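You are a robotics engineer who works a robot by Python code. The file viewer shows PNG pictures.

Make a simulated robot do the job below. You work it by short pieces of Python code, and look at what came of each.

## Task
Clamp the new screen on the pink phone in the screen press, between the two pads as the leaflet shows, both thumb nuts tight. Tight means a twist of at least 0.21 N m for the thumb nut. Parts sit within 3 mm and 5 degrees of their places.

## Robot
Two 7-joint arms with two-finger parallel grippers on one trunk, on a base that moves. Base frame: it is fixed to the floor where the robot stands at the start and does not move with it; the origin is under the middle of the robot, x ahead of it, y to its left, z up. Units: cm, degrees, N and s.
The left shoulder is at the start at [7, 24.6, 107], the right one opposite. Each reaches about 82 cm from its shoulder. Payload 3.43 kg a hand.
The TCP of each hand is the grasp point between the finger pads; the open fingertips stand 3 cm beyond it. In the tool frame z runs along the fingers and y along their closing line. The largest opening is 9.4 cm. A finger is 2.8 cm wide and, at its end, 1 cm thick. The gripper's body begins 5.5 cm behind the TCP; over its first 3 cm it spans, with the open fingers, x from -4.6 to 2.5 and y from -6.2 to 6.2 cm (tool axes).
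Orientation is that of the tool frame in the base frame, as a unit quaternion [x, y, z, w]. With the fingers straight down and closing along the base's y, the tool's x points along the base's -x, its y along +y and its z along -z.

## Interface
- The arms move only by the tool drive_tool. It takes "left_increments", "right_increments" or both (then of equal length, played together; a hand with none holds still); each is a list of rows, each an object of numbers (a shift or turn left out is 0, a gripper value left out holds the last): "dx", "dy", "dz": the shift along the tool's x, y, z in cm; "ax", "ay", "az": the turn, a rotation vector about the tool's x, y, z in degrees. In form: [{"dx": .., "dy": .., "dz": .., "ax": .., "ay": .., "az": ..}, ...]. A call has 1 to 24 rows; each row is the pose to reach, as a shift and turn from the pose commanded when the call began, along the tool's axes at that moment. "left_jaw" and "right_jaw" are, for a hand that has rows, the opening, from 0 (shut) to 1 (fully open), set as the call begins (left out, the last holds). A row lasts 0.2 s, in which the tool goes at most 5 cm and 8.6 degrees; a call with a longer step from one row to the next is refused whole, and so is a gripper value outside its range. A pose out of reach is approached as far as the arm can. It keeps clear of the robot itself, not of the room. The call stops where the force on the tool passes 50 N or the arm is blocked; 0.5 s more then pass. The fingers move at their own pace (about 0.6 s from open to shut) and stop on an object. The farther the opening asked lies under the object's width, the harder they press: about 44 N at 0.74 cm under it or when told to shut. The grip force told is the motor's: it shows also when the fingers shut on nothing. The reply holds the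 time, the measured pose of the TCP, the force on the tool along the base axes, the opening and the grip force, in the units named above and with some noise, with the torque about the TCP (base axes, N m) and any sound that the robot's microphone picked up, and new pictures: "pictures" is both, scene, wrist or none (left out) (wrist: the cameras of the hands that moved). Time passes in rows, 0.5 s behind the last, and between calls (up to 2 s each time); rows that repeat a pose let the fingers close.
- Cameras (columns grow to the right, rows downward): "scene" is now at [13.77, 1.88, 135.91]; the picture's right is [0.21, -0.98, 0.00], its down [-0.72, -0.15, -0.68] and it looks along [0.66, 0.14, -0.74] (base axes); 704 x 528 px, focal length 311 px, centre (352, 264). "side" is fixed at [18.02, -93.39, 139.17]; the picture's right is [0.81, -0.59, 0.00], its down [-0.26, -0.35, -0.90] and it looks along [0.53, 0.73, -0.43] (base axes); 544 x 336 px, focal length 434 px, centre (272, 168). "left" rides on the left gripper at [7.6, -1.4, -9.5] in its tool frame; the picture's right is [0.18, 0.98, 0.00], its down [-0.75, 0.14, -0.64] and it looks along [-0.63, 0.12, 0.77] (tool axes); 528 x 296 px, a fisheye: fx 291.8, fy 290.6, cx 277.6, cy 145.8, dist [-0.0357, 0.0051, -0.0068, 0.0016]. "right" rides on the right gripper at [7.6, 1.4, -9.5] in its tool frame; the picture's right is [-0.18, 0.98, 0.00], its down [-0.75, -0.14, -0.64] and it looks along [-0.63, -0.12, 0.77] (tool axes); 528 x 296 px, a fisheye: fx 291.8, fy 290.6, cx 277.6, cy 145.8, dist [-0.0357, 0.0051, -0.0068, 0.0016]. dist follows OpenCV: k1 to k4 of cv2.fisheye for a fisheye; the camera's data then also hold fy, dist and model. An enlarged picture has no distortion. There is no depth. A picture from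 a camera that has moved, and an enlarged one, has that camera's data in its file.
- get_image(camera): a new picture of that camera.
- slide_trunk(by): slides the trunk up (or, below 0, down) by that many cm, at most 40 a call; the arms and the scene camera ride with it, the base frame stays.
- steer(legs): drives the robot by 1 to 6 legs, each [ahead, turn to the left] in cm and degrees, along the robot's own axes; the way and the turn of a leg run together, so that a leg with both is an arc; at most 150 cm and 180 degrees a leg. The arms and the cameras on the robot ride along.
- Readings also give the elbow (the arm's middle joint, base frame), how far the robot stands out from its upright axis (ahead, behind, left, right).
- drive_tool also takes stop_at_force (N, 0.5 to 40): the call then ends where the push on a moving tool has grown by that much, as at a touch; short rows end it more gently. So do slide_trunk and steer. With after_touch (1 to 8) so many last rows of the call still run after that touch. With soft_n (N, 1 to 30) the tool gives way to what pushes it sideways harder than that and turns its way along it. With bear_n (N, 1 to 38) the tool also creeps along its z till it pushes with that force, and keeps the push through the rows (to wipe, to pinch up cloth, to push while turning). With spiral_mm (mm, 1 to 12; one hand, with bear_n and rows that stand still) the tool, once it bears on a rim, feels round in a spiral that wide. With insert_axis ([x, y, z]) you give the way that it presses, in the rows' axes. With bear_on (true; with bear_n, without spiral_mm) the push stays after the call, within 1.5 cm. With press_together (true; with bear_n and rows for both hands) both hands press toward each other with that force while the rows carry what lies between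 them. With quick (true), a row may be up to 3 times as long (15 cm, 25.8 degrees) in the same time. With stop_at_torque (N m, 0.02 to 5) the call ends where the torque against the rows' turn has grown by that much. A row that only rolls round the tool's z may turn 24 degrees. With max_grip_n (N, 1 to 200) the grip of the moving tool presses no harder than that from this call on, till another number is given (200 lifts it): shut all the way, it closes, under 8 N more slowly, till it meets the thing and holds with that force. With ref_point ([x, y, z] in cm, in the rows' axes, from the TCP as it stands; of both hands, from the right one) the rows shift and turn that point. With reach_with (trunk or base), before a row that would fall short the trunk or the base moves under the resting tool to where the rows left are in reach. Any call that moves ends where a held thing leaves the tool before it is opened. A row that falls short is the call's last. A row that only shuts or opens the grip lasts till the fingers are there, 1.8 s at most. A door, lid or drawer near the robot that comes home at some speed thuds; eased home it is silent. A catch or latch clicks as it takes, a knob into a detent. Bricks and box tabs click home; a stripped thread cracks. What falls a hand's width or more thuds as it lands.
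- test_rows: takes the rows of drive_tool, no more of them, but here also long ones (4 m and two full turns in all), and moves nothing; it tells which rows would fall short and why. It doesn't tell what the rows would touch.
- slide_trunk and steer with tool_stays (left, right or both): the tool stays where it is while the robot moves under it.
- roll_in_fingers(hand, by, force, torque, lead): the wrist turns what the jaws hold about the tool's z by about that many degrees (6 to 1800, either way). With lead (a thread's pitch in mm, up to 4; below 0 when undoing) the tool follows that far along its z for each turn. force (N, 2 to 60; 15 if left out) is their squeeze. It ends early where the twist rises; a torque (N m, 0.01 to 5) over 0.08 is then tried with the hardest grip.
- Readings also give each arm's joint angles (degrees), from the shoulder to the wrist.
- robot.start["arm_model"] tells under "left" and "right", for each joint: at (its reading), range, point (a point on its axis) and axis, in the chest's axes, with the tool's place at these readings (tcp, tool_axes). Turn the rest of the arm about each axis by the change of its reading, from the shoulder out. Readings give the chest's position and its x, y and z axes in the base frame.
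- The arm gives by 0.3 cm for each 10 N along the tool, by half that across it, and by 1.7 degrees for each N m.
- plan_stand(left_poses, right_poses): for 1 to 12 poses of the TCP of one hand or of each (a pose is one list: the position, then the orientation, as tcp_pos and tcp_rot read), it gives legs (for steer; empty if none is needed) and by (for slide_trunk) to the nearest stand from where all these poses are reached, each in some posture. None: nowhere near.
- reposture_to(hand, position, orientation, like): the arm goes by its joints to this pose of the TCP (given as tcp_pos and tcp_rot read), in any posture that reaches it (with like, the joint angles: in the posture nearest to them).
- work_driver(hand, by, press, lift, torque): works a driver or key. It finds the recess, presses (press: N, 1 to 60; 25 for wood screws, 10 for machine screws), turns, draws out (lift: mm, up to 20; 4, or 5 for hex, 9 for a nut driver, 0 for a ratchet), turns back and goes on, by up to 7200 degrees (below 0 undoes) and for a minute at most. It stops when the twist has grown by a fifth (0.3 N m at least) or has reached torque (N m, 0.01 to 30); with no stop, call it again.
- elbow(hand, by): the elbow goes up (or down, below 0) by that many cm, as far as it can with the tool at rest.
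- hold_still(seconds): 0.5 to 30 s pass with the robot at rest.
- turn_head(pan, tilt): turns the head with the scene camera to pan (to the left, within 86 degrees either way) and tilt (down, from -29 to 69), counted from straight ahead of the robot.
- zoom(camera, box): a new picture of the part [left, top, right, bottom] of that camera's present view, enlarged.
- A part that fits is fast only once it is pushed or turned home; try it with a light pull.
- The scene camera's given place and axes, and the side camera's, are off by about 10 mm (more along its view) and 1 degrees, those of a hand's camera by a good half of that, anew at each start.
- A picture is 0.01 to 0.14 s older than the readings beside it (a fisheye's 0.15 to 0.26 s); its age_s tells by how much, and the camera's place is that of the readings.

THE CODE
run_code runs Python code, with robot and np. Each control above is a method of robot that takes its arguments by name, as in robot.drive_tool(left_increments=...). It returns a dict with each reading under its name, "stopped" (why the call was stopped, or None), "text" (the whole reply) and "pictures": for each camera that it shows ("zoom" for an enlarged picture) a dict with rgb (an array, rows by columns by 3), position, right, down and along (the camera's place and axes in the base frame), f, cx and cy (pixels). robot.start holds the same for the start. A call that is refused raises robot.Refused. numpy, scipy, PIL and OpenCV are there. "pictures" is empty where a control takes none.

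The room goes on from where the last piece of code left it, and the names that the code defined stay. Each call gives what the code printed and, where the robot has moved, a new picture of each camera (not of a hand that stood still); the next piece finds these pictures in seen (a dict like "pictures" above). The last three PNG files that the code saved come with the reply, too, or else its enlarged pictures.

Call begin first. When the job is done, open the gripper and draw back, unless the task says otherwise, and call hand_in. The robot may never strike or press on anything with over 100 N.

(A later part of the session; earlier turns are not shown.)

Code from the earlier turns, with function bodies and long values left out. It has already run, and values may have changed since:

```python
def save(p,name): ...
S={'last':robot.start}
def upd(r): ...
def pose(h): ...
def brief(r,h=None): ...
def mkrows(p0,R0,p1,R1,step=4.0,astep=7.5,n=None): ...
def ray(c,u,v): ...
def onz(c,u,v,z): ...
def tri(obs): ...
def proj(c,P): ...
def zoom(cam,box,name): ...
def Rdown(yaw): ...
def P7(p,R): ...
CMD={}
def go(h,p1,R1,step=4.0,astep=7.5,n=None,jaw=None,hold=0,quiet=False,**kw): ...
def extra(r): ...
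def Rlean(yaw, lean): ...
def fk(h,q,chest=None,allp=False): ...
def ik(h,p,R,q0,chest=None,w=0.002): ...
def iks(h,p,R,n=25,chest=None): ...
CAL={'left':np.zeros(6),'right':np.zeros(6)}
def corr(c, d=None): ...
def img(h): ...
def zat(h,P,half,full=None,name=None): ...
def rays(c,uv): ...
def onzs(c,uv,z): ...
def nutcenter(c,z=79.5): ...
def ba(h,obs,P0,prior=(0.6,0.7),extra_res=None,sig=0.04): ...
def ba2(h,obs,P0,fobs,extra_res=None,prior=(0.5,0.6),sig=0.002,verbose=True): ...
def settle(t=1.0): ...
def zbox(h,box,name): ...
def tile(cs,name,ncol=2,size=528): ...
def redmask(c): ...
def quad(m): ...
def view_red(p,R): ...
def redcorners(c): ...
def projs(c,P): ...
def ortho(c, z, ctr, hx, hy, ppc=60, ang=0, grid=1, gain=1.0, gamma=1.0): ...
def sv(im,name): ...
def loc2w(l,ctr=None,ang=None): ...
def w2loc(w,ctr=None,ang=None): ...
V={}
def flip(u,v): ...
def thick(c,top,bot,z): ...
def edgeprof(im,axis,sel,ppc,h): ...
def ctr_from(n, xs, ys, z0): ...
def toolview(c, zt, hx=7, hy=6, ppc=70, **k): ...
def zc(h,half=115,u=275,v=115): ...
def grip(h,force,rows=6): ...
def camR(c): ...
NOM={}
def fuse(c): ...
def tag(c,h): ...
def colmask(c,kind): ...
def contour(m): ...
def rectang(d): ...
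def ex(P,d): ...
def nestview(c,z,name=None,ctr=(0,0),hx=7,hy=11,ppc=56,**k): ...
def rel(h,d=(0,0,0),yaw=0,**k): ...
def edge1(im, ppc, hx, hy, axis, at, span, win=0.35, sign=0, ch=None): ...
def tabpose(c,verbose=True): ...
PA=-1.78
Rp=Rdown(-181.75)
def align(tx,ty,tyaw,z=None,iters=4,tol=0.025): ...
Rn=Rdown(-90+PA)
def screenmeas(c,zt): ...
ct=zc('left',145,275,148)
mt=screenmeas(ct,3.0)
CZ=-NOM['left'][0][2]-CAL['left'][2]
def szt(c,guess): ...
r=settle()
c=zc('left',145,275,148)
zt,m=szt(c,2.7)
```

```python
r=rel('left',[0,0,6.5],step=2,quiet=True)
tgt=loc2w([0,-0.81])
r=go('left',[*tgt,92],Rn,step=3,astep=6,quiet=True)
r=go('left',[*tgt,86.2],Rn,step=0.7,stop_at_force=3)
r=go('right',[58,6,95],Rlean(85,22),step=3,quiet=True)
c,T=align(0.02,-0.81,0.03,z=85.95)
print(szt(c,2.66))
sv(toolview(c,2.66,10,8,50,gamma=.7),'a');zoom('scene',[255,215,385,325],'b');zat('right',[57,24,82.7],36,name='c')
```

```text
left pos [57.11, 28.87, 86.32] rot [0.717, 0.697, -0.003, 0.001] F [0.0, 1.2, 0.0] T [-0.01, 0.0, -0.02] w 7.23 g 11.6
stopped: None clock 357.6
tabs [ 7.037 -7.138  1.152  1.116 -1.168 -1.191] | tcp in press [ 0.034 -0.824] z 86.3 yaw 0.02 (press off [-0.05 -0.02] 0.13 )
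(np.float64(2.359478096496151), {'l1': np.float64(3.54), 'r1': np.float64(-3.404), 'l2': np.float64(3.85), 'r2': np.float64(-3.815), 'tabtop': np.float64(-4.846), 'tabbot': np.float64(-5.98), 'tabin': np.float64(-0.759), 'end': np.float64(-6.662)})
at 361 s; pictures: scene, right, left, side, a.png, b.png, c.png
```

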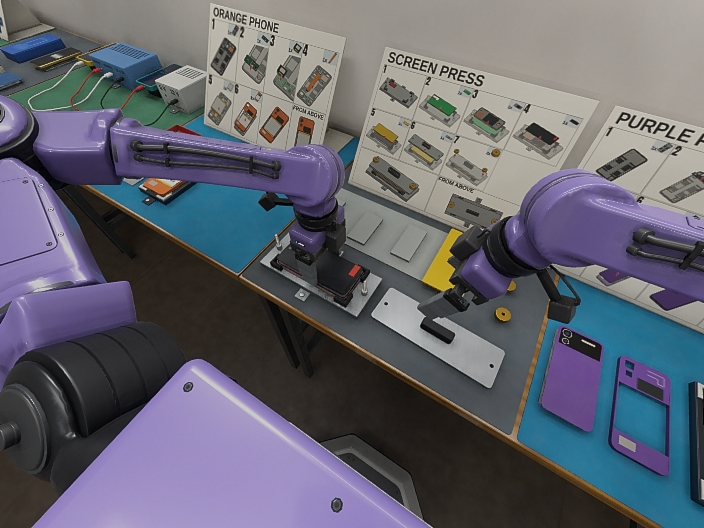

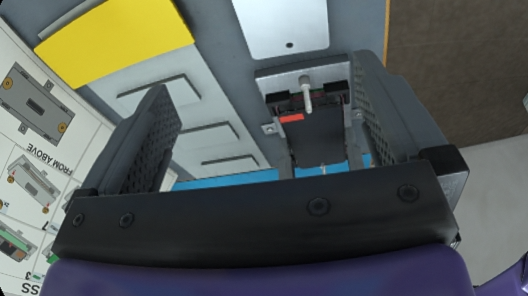

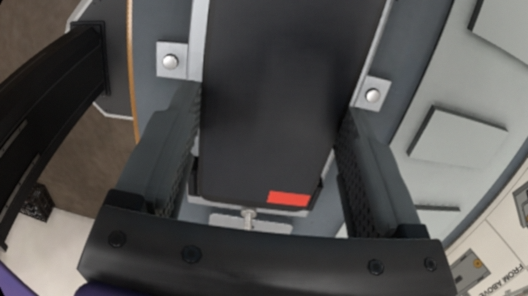

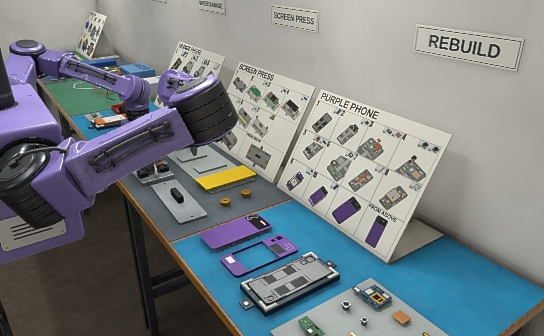

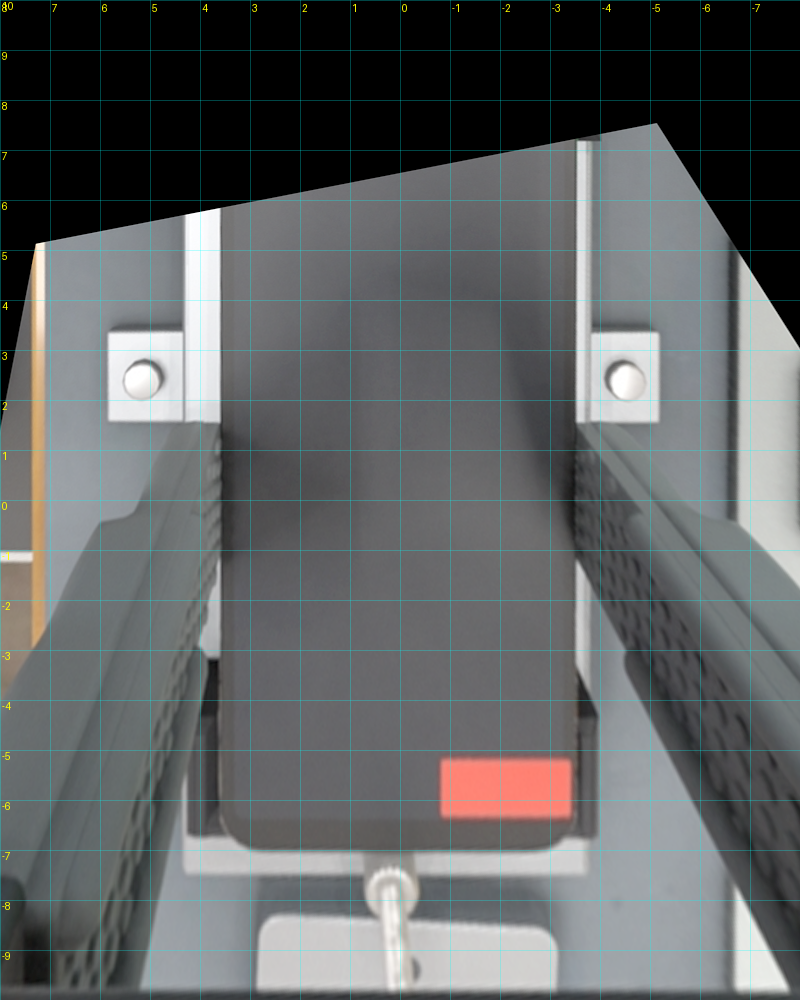

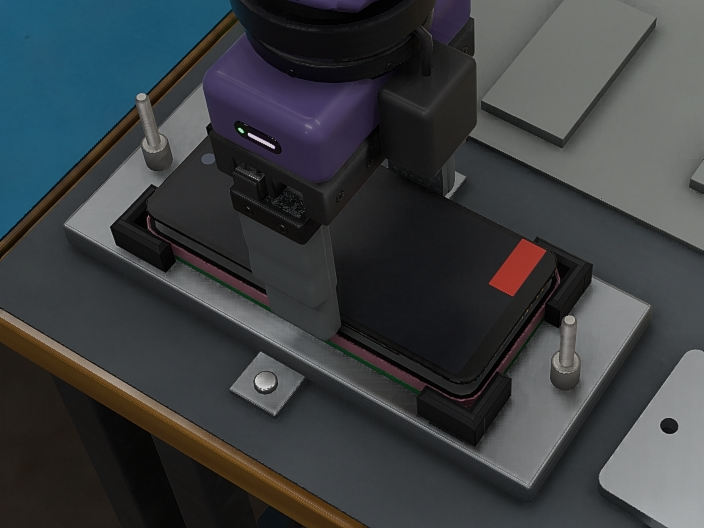

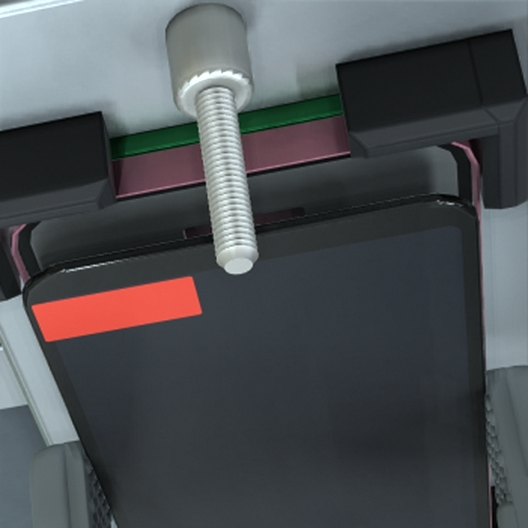

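```python
r=rel('left',[0,0,-0.55],step=0.08,stop_at_force=2.5)
c,T=align(0.02,-0.81,0.03)
r=rel('left',[0,0,-0.6],step=0.04,stop_at_force=2.0);r=settle();print(r['left_mean force'],r['left_wrist_torque'])
c=zc('left',145,275,148);T=tabpose(c)
sv(toolview(c,2.66,10,8,50,gamma=.7),'a');zoom('scene',[265,225,375,320],'b');zat('right',[57,24,82.7],36,name='c')
```

```text
left pos [57.25, 28.81, 85.74] rot [0.717, 0.697, -0.003, 0.001] F [0.3, -0.3, -0.6] T [0.0, -0.03, 0.0] w 7.23 g 11.7
stopped: None clock 362.4
tabs [ 7.174 -7.001  1.135  1.118 -1.189 -1.183] | tcp in press [ 0.047 -0.924] z 85.71 yaw 0.04 (press off [ 0.09 -0.03] 0.03 )
tabs [ 7.151 -7.023  1.203  1.175 -1.12  -1.129] | tcp in press [ 0.004 -0.833] z 85.68 yaw 0.06 (press off [0.06 0.03] 0.08 )
left pos [57.13, 28.78, 85.59] rot [0.717, 0.697, -0.002, 0.001] F [0.2, -0.3, 0.0] T [-0.03, -0.01, -0.03] w 7.23 g 11.9
stopped: stopped in row 8 (left hand): the force on the tool changed by as much as was asked; the commanded pose now lies on the row's line, as far along as the tool got clock 366.6
  >> stopped in row 8 (left hand): the force on the tool changed by as much as was asked; the commanded pose now lies on the row's line, as far along as the tool got
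[-0.26, -0.25, 0.17] [0.03, -0.03, -0.03]
tabs [ 7.202 -6.973  1.104  1.077 -1.22  -1.225] | tcp in press [-0.052 -0.858] z 85.56 yaw 0.05 (press off [ 0.11 -0.07] 0.07 )
at 368 s; pictures: scene, left, side, a.png, b.png, c.png
```

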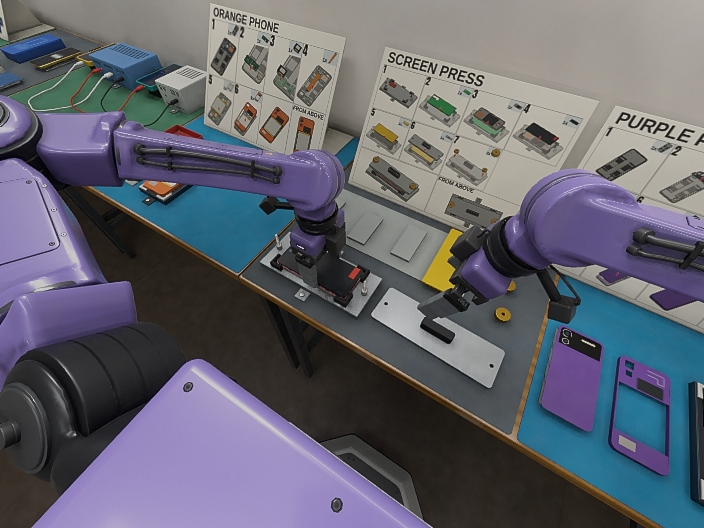

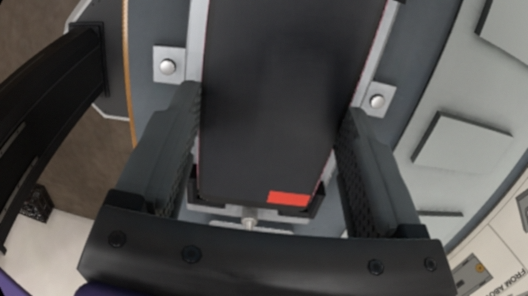

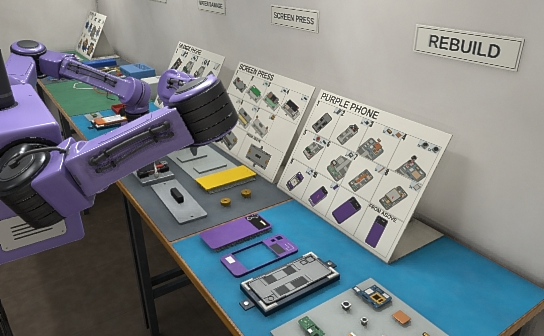

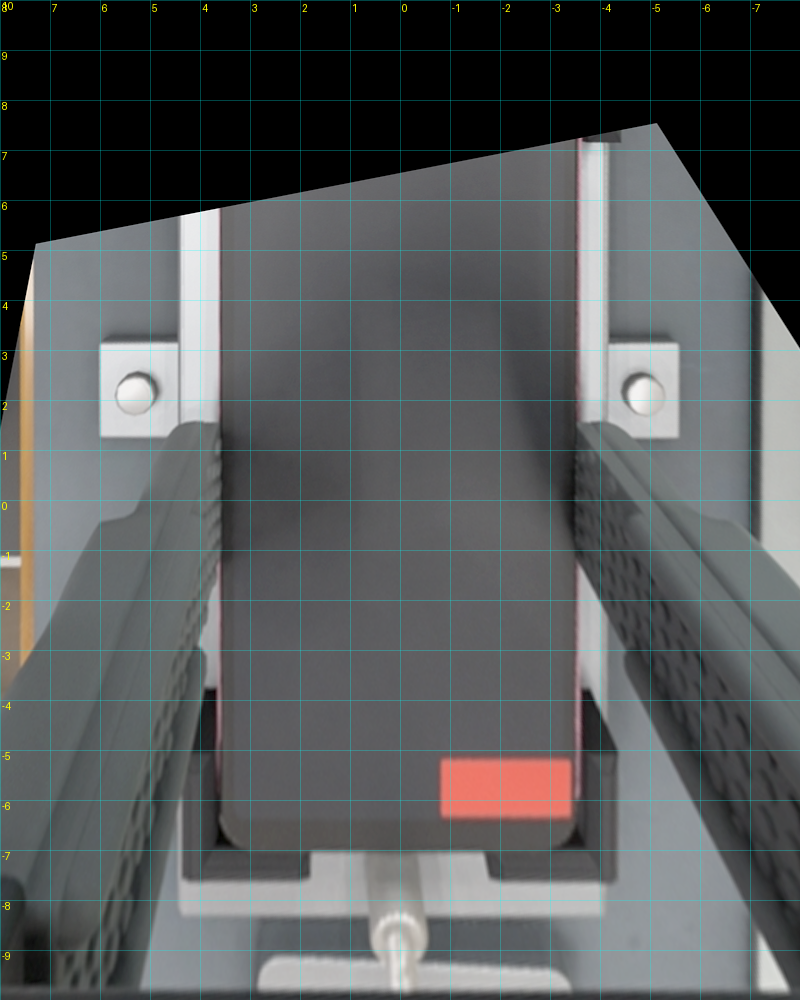

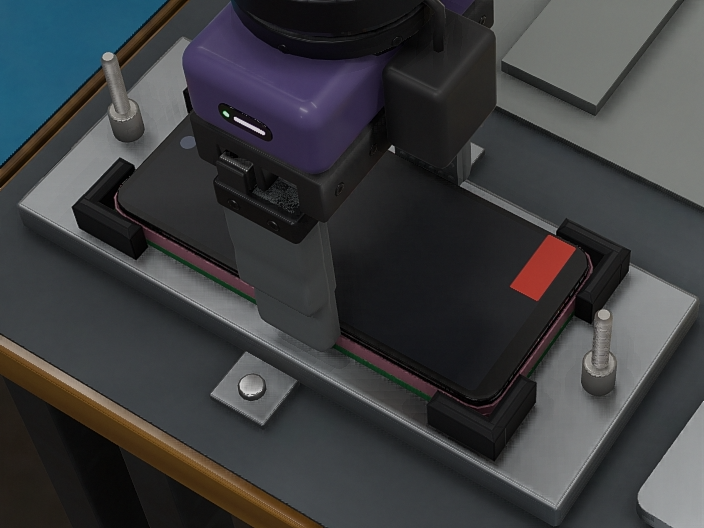

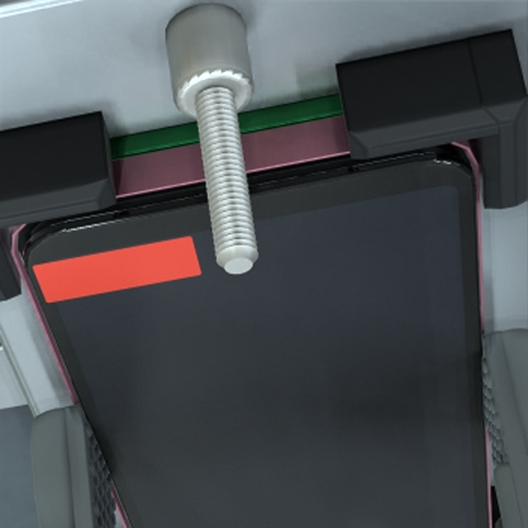

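```python
r=rel('left',[0.07,0.045,0.04],hold=1,quiet=True)
c,T=align(0.02,-0.81,0.03,tol=0.02)
cr=zat('right',[57,22.5,82.7],36,name='c')
zs=T['z']-2.66
a=ortho(cr,82.56,loc2w([0,-8]),5,2.5,100,PA,grid=.5,gamma=.55);b=ortho(cr,zs,loc2w([0,-8]),5,2.5,100,PA,grid=.5,gamma=.55)
sv(np.hstack([a,b]),'a');print(zs,corr(cr)['position'])
```

```text
tabs [ 7.12  -7.055  1.079  1.065 -1.25  -1.241] | tcp in press [-0.006 -0.737] z 85.58 yaw 0.08 (press off [ 0.03 -0.09] 0.01 )
tabs [ 7.138 -7.037  1.14   1.123 -1.186 -1.183] | tcp in press [ 0.061 -0.81 ] z 85.57 yaw 0.07 (press off [ 0.05 -0.03] 0.03 )
tabs [ 7.128 -7.046  1.134  1.116 -1.192 -1.188] | tcp in press [-0.013 -0.853] z 85.56 yaw 0.08 (press off [ 0.04 -0.03] 0.03 )
tabs [ 7.131 -7.044  1.136  1.119 -1.19  -1.185] | tcp in press [-0.012 -0.851] z 85.56 yaw 0.09 (press off [ 0.04 -0.03] 0.02 )
82.9021102612237 [ 54.96519182  -3.57966052 101.1170103 ]
at 373 s; pictures: scene, side, c.png, a.png
```

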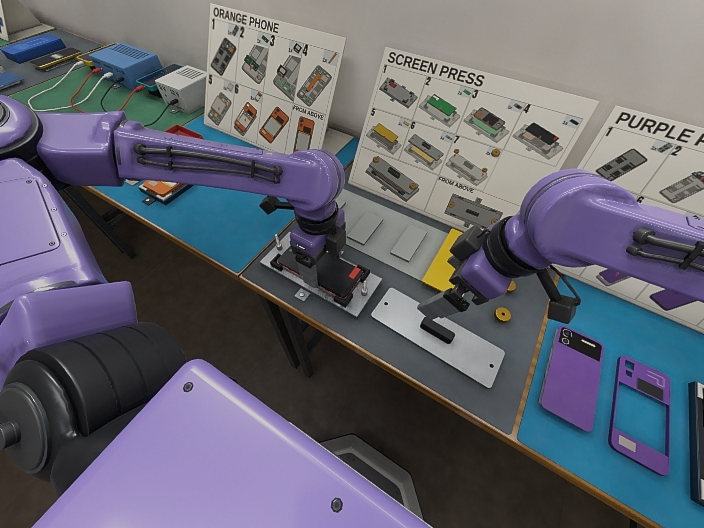

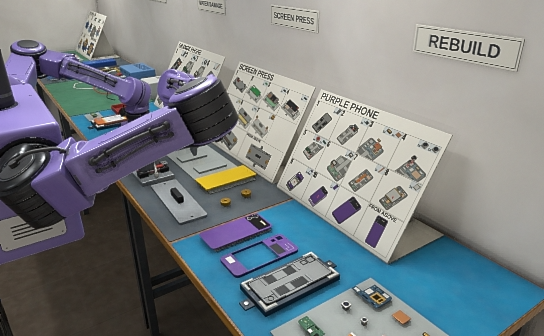

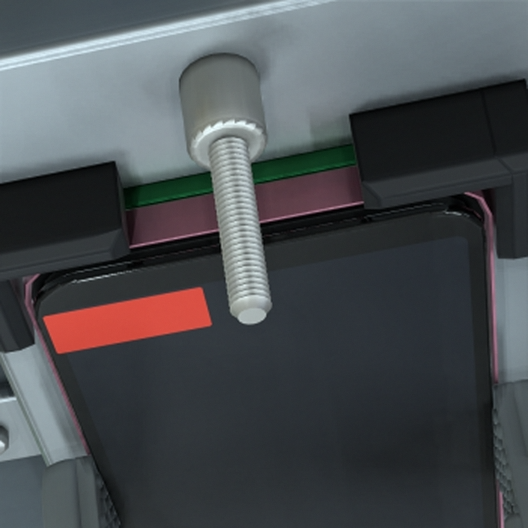

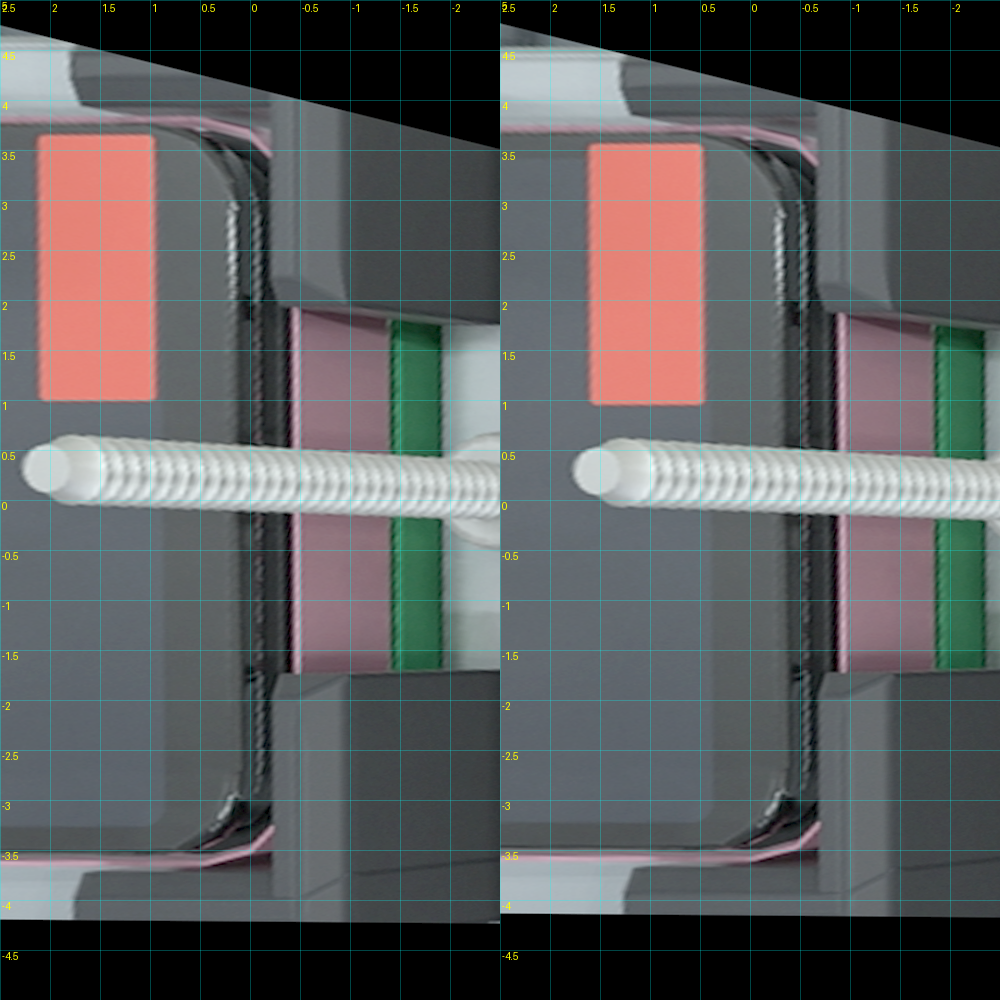

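```python
r=rel('left',[0.005,0.03,0.0],hold=1,quiet=True);settle(.8);T=tabpose(zc('left',145,275,148))
if T['tcp'][1]<-0.84:
    r=rel('left',[0.0,0.025,0.0],hold=1,quiet=True);settle(.8);T=tabpose(zc('left',145,275,148))
if abs(T['tcp'][1]+0.81)<0.06 and abs(T['tcp'][0]-0.015)<0.045:
    r=rel('left',jaw=0.84,hold=4)
    r=rel('left',[0,0,2.5],step=0.6,quiet=True);settle()
    c=zc('left',145,275,148);T=tabpose(c);sv(ortho(c,82.6,loc2w(T['ctr']),5,10,64,PA,gamma=.7),'a')
    zoom('scene',[265,225,375,320],'b');zat('right',[57,24,82.7],36,name='c')
```

```text
tabs [ 7.103 -7.072  1.152  1.125 -1.17  -1.178] | tcp in press [ 0.094 -0.792] z 85.57 yaw 0.02 (press off [ 0.02 -0.02] 0.08 )
at 374 s; pictures: scene, side, 487_zoom.png
```

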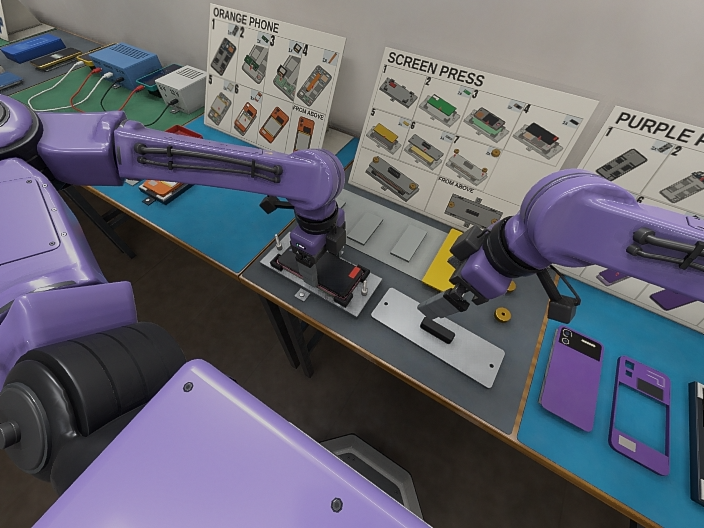

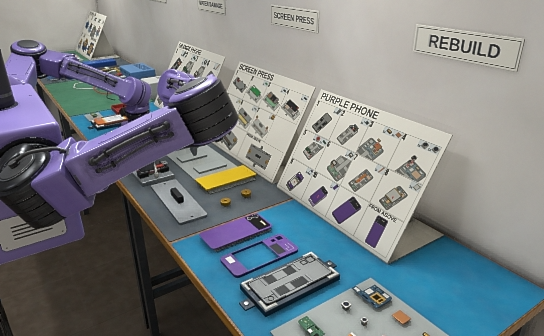

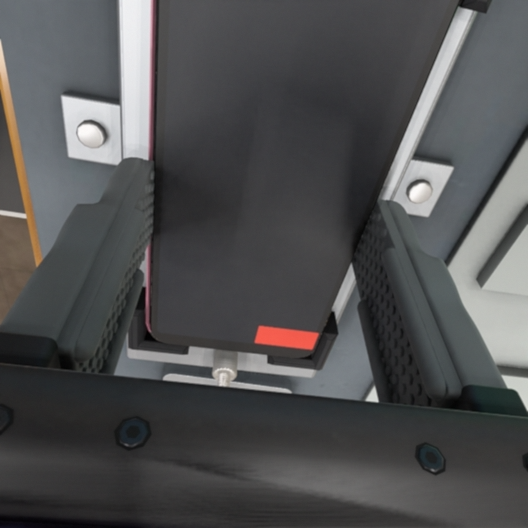

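```python
def fine(tx,ty,tolx=0.03,toly=0.04,iters=12,g=0.55):
    for i in range(iters):
        c=zc('left',145,275,148);T=tabpose(c,False);e=np.array([tx,ty])-T['tcp'];print(e.round(3),round(T['z'],2),round(T['yaw'],2))
        if abs(e[0])<tolx and abs(e[1])<toly: return True
        d=loc2w(e*g,np.zeros(2));rel('left',[d[0],d[1],0],hold=1,quiet=True);settle(.6)
    return False
ok=fine(0.015,-0.81)
if ok:
    r=rel('left',jaw=0.84,hold=4)
    r=rel('left',[0,0,2.5],step=0.6,quiet=True);settle()
    c=zc('left',145,275,148);T=tabpose(c);sv(ortho(c,82.6,loc2w(T['ctr']),5,10,64,PA,gamma=.7),'a')
    zoom('scene',[265,225,375,320],'b');zat('right',[57,24,82.7],36,name='c')
```

```text
[-0.079 -0.018] 85.57 0.02
[-0.008  0.019] 85.56 0.05
left pos [57.17, 28.98, 85.58] rot [0.717, 0.697, -0.002, 0.001] F [-0.4, -0.3, -0.6] T [-0.02, -0.01, -0.03] w 7.93 g 0.1
stopped: None clock 376.7
tabs [ 7.089 -7.086  1.171  1.136 -1.145 -1.168] | tcp in press [ 0.076 -0.801] z 88.0 yaw 0.02 (press off [ 0. -0.] 0.13 )
at 379 s; pictures: scene, left, side, a.png, b.png, c.png
```

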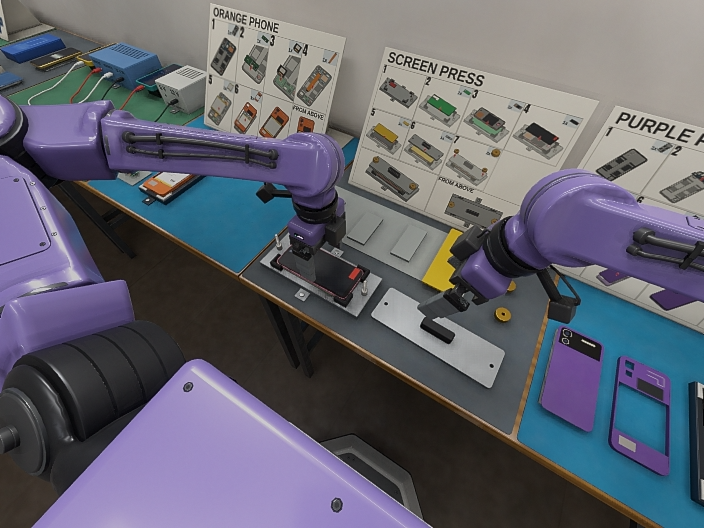

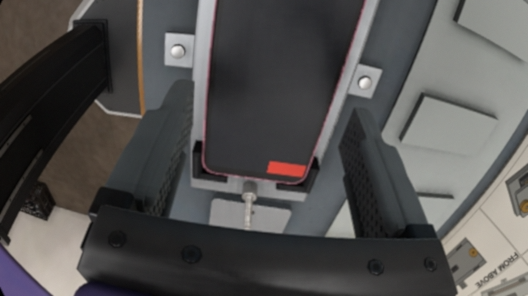

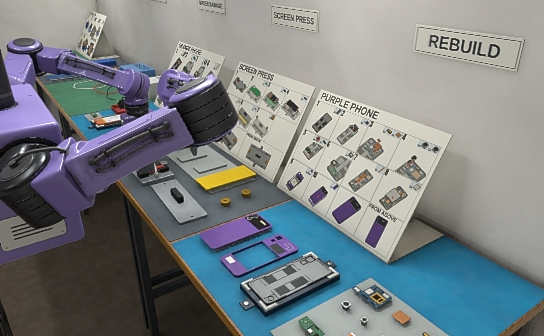

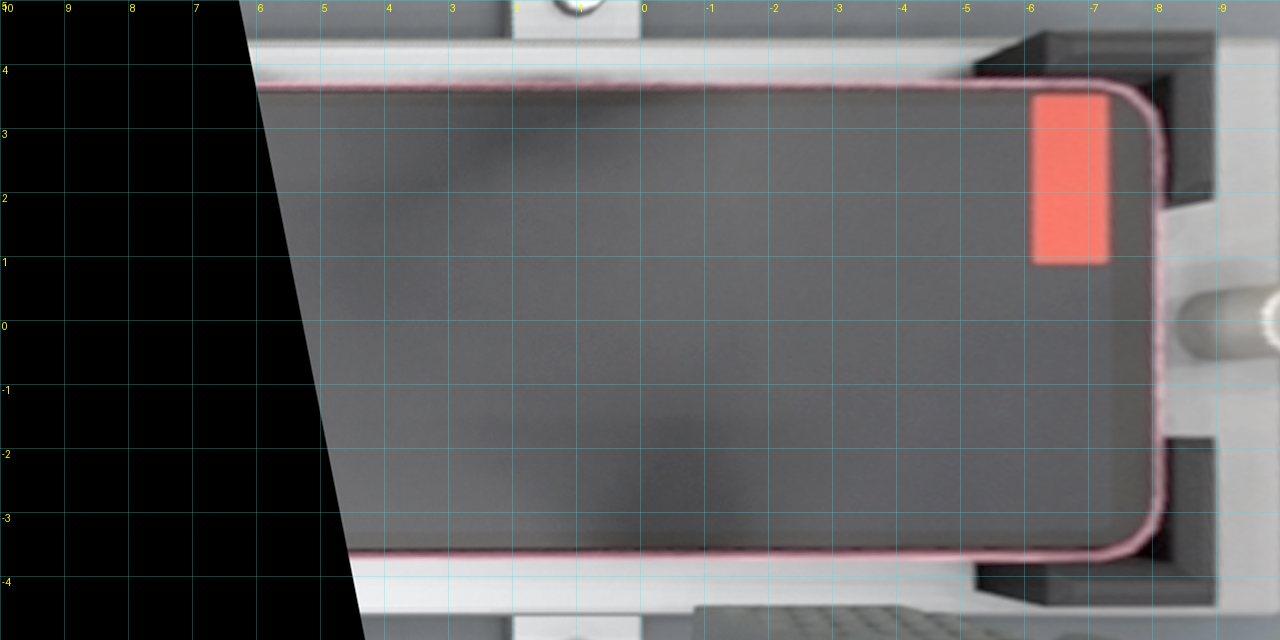

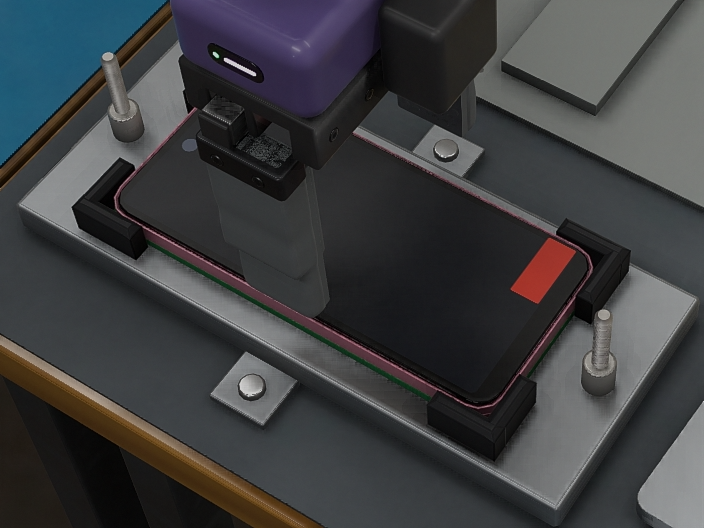

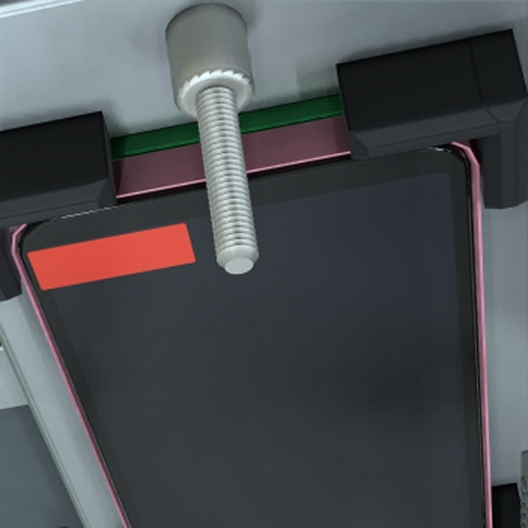

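```python
r=rel('left',[0,0,3],step=1.5,quiet=True)
r=rel('left',[0,11,0],step=3,quiet=True);settle()
f=img('left');c=zat('left',[*loc2w([0,6.5]),82.6],75,f);sv(ortho(c,82.6,loc2w([0,6]),5,5,100,PA,gamma=.7,grid=0),'a')
r=go('left',[50,30,93],Rlean(-20,20),quiet=True);settle()
f=img('left');zat('left',[*loc2w([-2,5.5]),82.6],50,f,'b');zat('left',[*loc2w([-2,-5.5]),82.6],50,f,'c')
```

```text
>> left hand out of reach, approached as far as the arm can: row 8 (row 8: joint 4 at its end (1 is at the shoulder); short by 1.4 cm and 7.0 degrees)
at 385 s; pictures: scene, left, side, a.png, b.png, c.png
```

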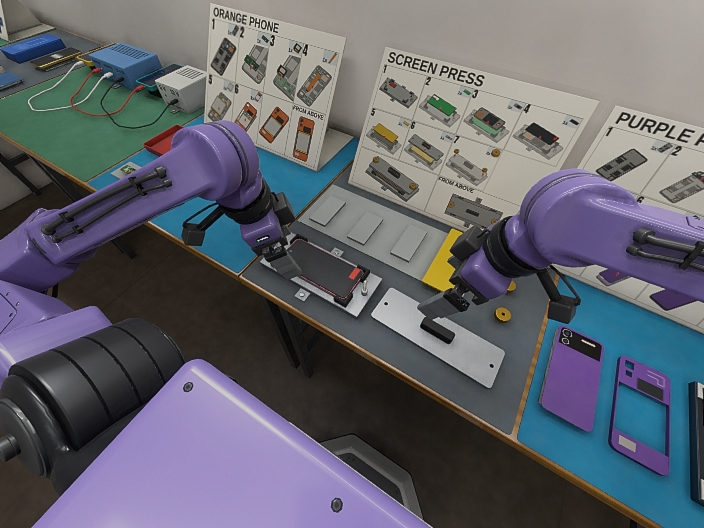

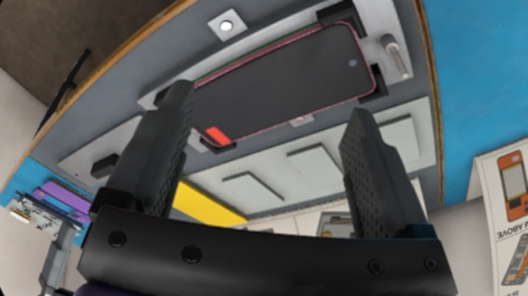

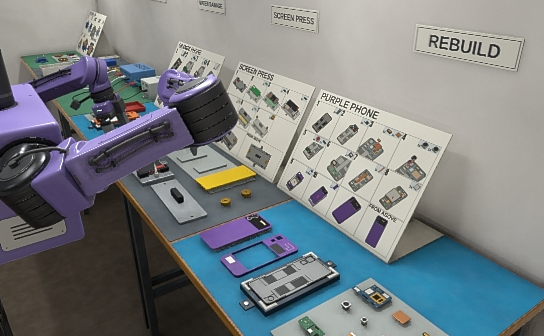

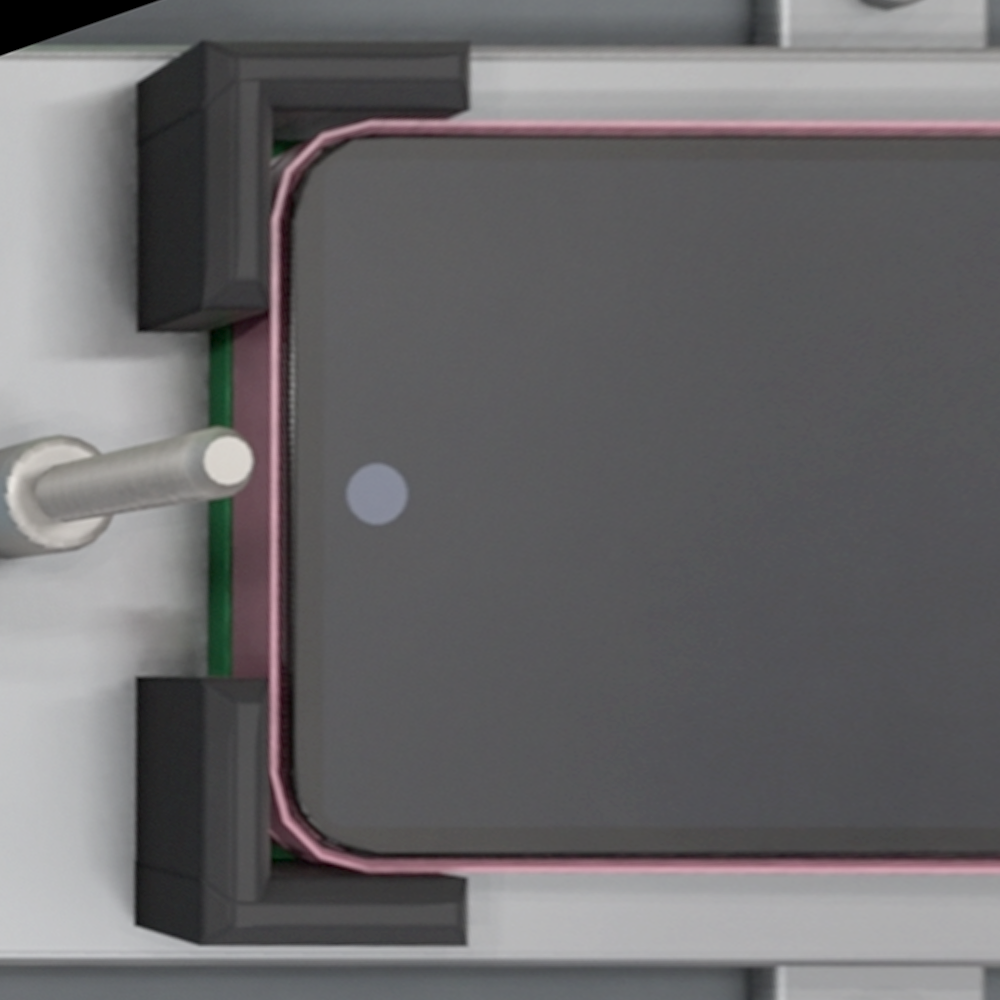

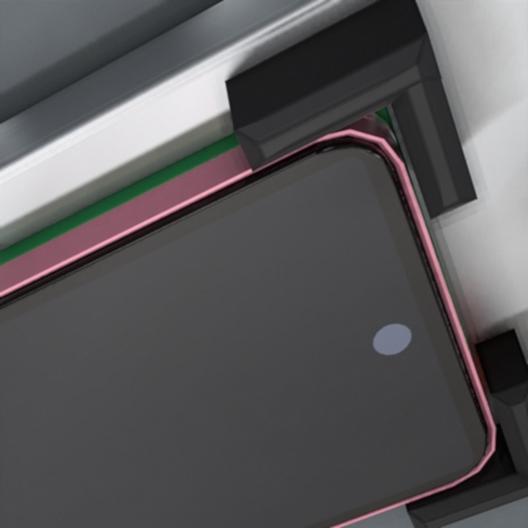

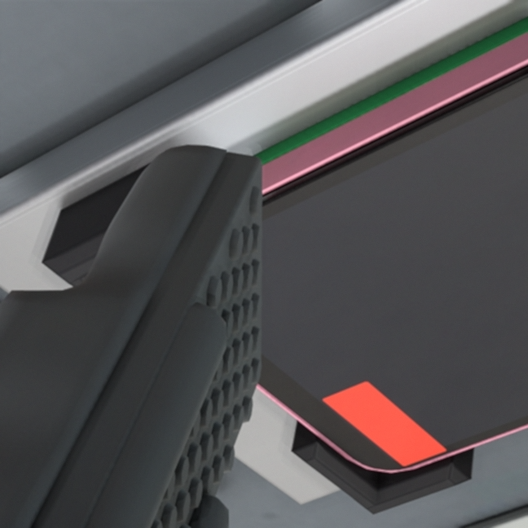

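```python
r=go('right',[58,-22,100],Rlean(70,25),step=3,quiet=True)
r=go('left',[58,32,95],Rdown(-90),quiet=True);settle(.5)
zoom('scene',[360,120,500,200],'b')
gy=loc2w([-1.0,0.0],np.array([72.98,6.85]),-1.75)
r=go('left',[*gy,93],Rp,step=3,quiet=True,jaw=0.96)
r=go('left',[*gy,85.3],Rp,step=1.5,quiet=True);settle()
def padmeas(c,zt):
    im=toolview(c,zt,10,6,80,grid=0);E=lambda *a,**k:edge1(im,80,10,6,*a,ch=lambda a:a[...,0]-a[...,2],**k)
    o=dict(l1=E(1,3.75,(2.5,4.5),sign=-1),r1=E(1,-3.75,(2.5,4.5),sign=1),l2=E(1,3.7,(-6,-5),sign=-1),r2=E(1,-3.7,(-6,-5),sign=1),end=E(0,-7.2,(-2,2),sign=1,win=.6))
    return {k:round(float(v),3) for k,v in o.items()}
c=zc('left',145,275,148);print(c['p'],padmeas(c,c['p'][2]-81.42));sv(toolview(c,c['p'][2]-81.42,10,7,50),'a')
```

```text
[72.20111683  6.89399341 85.4260495 ] {'l1': 3.747, 'r1': -3.749, 'l2': 3.813, 'r2': -3.684, 'end': -7.236}
at 396 s; pictures: scene, right, left, side, b.png, a.png
```

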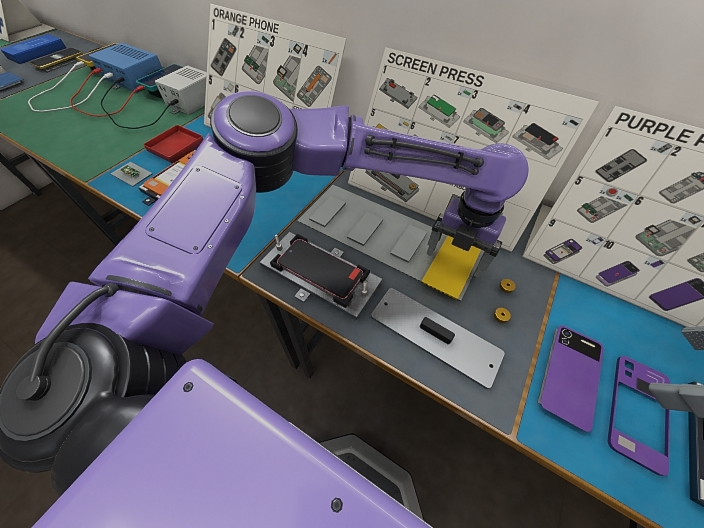

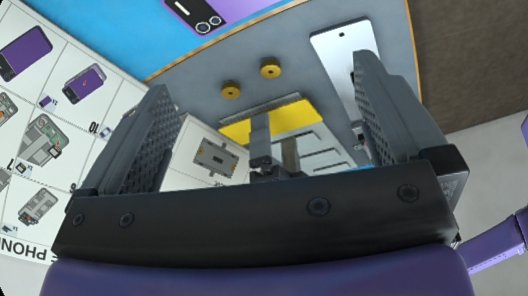

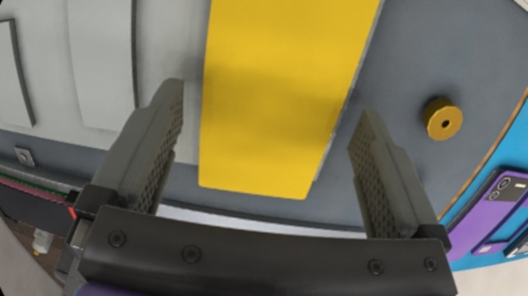

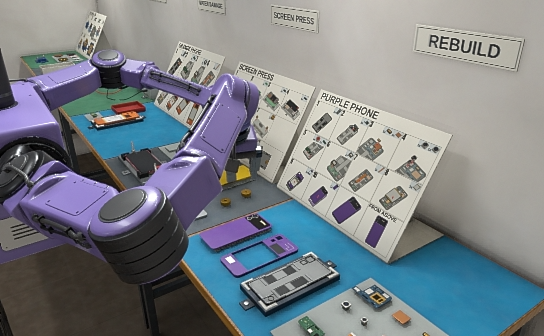

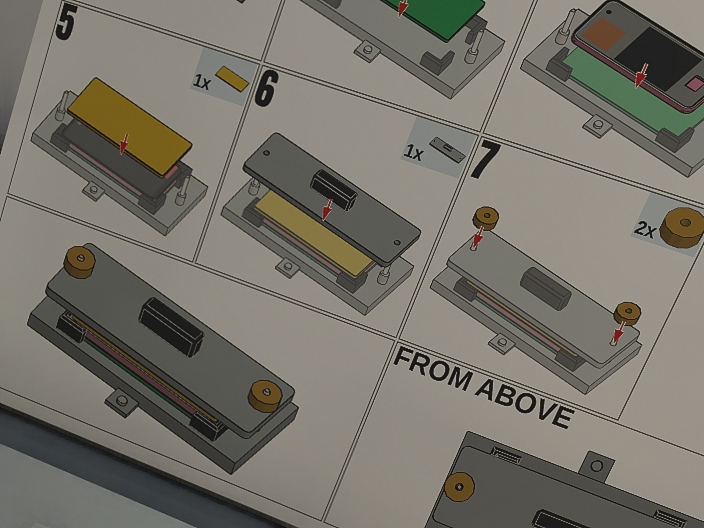

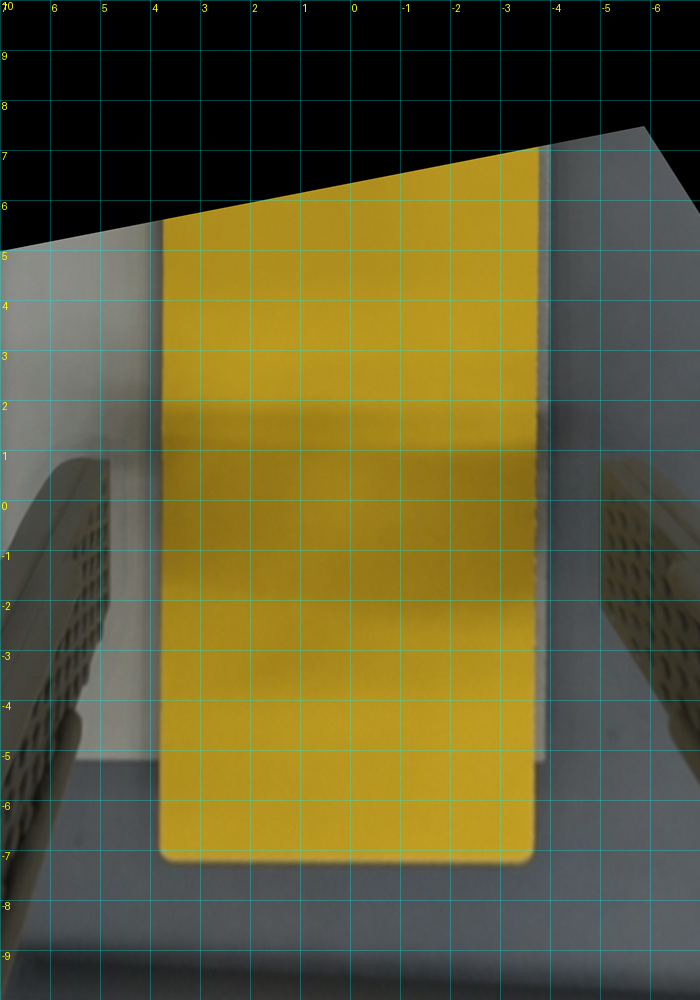

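```python
print(S['left_tcp_rot'],np.degrees((c['R']*Rp.inv()).as_rotvec()))
CMD['left']=(c['p'].copy(),c['R'])
r=go('left',[c['p'][0],c['p'][1]+0.0,84.0],Rp,step=0.3,stop_at_force=3);settle(.6)
c=zc('left',145,275,148);print(c['p'],np.degrees((c['R']*Rp.inv()).as_rotvec()),padmeas(c,2.58))
r=grip('left',16)
r=rel('left',[0,0,1.5],step=0.4);r=settle();brief(r,'left')
c=zc('left',145,275,148);print(padmeas(c,2.55));sv(toolview(c,2.55,10,7,50),'a')
```

```text
[1.0, -0.013, -0.002, 0.002] [-0.19602819  0.20147263  0.34613773]
left pos [72.13, 6.89, 84.14] rot [1.0, -0.017, 0.002, -0.001] F [-0.2, 0.0, -0.8] T [0.01, -0.02, -0.02] w 9.04 g 0.0
stopped: None clock 397.8
[72.1676122   6.82327912 84.13820339] [ 0.12153447 -0.24044775 -0.14654226] {'l1': 3.859, 'r1': -3.573, 'l2': 3.855, 'r2': -3.609, 'end': -7.164}
left pos [72.13, 6.92, 84.12] rot [1.0, -0.017, 0.002, -0.002] F [0.3, 0.4, 0.3] T [0.03, -0.05, 0.02] w 7.51 g 12.8
stopped: None clock 401.0
left pos [72.25, 6.82, 85.57] rot [1.0, -0.016, 0.002, -0.001] F [0.3, 0.1, -0.7] T [-0.02, 0.03, -0.02] w 7.51 g 13.0
stopped: None clock 402.4
left pos [72.24, 6.82, 85.54] rot [1.0, -0.017, 0.002, -0.001] F [0.3, 0.5, 0.0] T [-0.02, -0.03, 0.01] w 7.51 g 12.9
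stopped: None clock 403.4
{'l1': 3.747, 'r1': -3.703, 'l2': 3.737, 'r2': -3.73, 'end': -7.181}
at 403 s; pictures: scene, left, side, a.png
```

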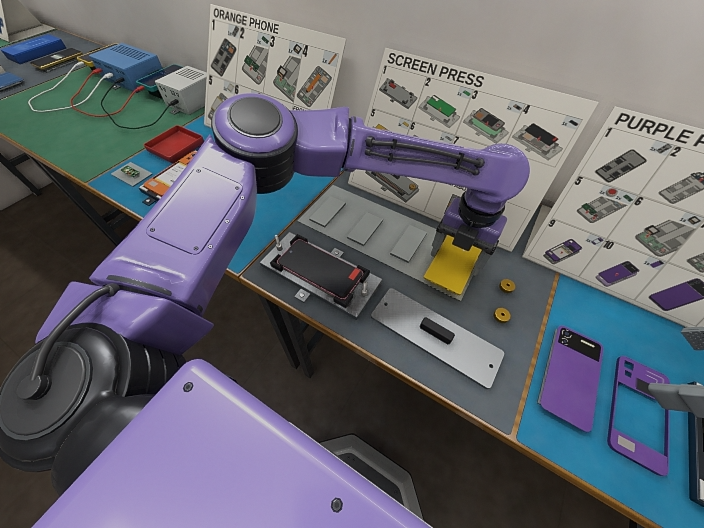

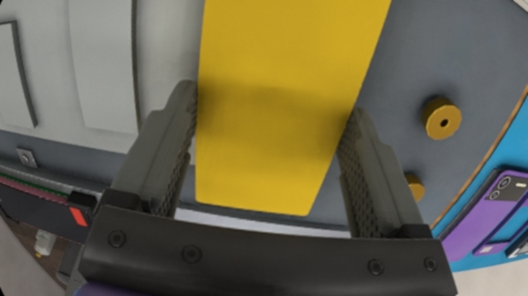

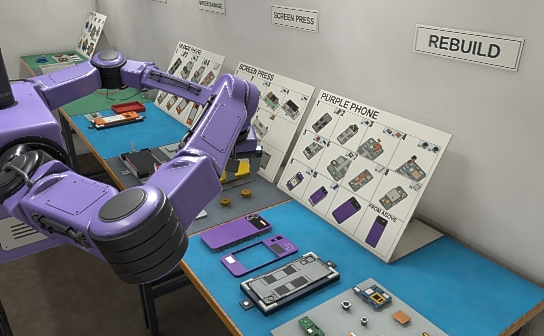

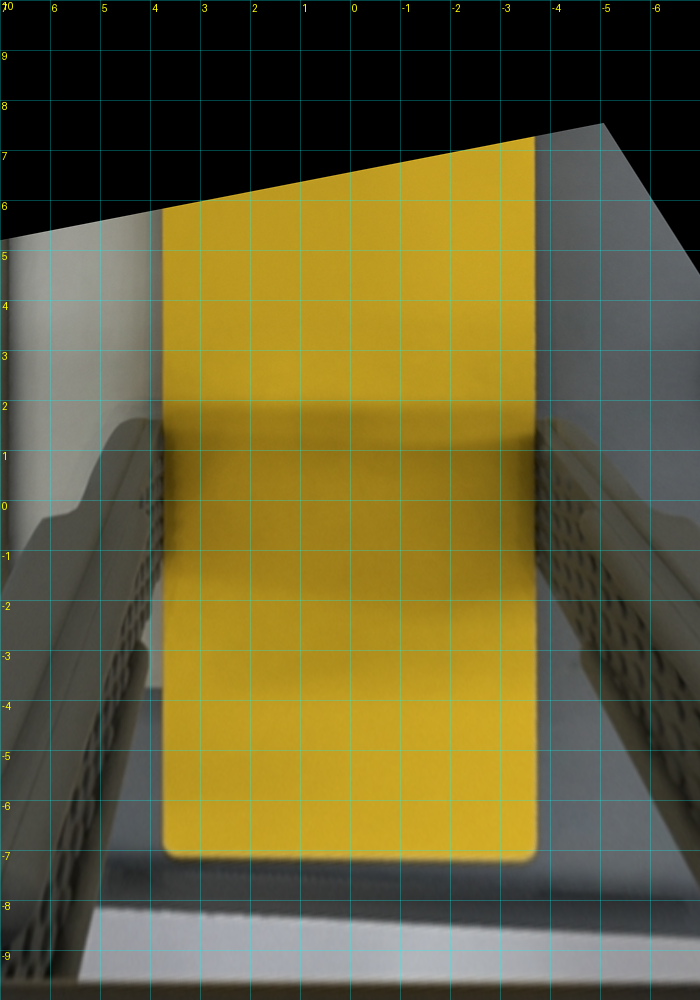

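```python
r=rel('left',[0,0,6.5],step=2,quiet=True)
tgt=loc2w([0,-1.04])
r=go('left',[*tgt,92],Rn,step=3,astep=6,quiet=True)
r=go('left',[*tgt,86.2],Rn,step=0.7,stop_at_force=3)
c,T=align(0.0,-1.04,-0.07,iters=2)
fine(0.0,-1.04,0.035,0.05,6)
r=rel('left',[0,0,-0.9],step=0.05,stop_at_force=3.5);r=settle();print(r['left_mean force'],r['left_wrist_torque'])
c=zc('left',145,275,148);T=tabpose(c)
sv(toolview(c,2.55,10,8,50,gamma=.7),'a');zoom('scene',[265,225,375,320],'b')
```

```text
left pos [57.1, 28.84, 86.27] rot [0.72, 0.694, 0.002, 0.002] F [-0.2, -0.4, -0.2] T [-0.01, -0.01, 0.01] w 7.51 g 12.2
stopped: None clock 411.2
tabs [ 7.106 -7.069  1.218  1.209 -1.105 -1.088] | tcp in press [ 0.014 -0.955] z 86.25 yaw -0.19 (press off [0.02 0.06] -0.02 )
tabs [ 7.121 -7.054  1.167  1.156 -1.153 -1.139] | tcp in press [ 0.046 -1.109] z 86.24 yaw -0.17 (press off [0.03 0.01] -0.01 )
[-0.046  0.069] 86.24 -0.17
[-0.011 -0.018] 86.22 -0.2
left pos [57.12, 28.62, 85.67] rot [0.72, 0.694, 0.0, 0.002] F [-0.7, 2.5, 2.4] T [-0.08, 0.1, -0.12] w 7.51 g 13.0
stopped: stopped in row 14 (left hand): the force on the tool changed by as much as was asked; the commanded pose now lies on the row's line, as far along as the tool got clock 418.2
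  >> stopped in row 14 (left hand): the force on the tool changed by as much as was asked; the commanded pose now lies on the row's line, as far along as the tool got
[-0.52, 2.7, 1.78] [-0.05, 0.07, -0.14]
tabs [ 7.143 -7.032  1.131  1.115 -1.189 -1.18 ] | tcp in press [-0.006 -1.075] z 85.75 yaw -0.43 (press off [ 0.06 -0.03] 0.02 )
at 419 s; pictures: scene, left, side, a.png, b.png
```

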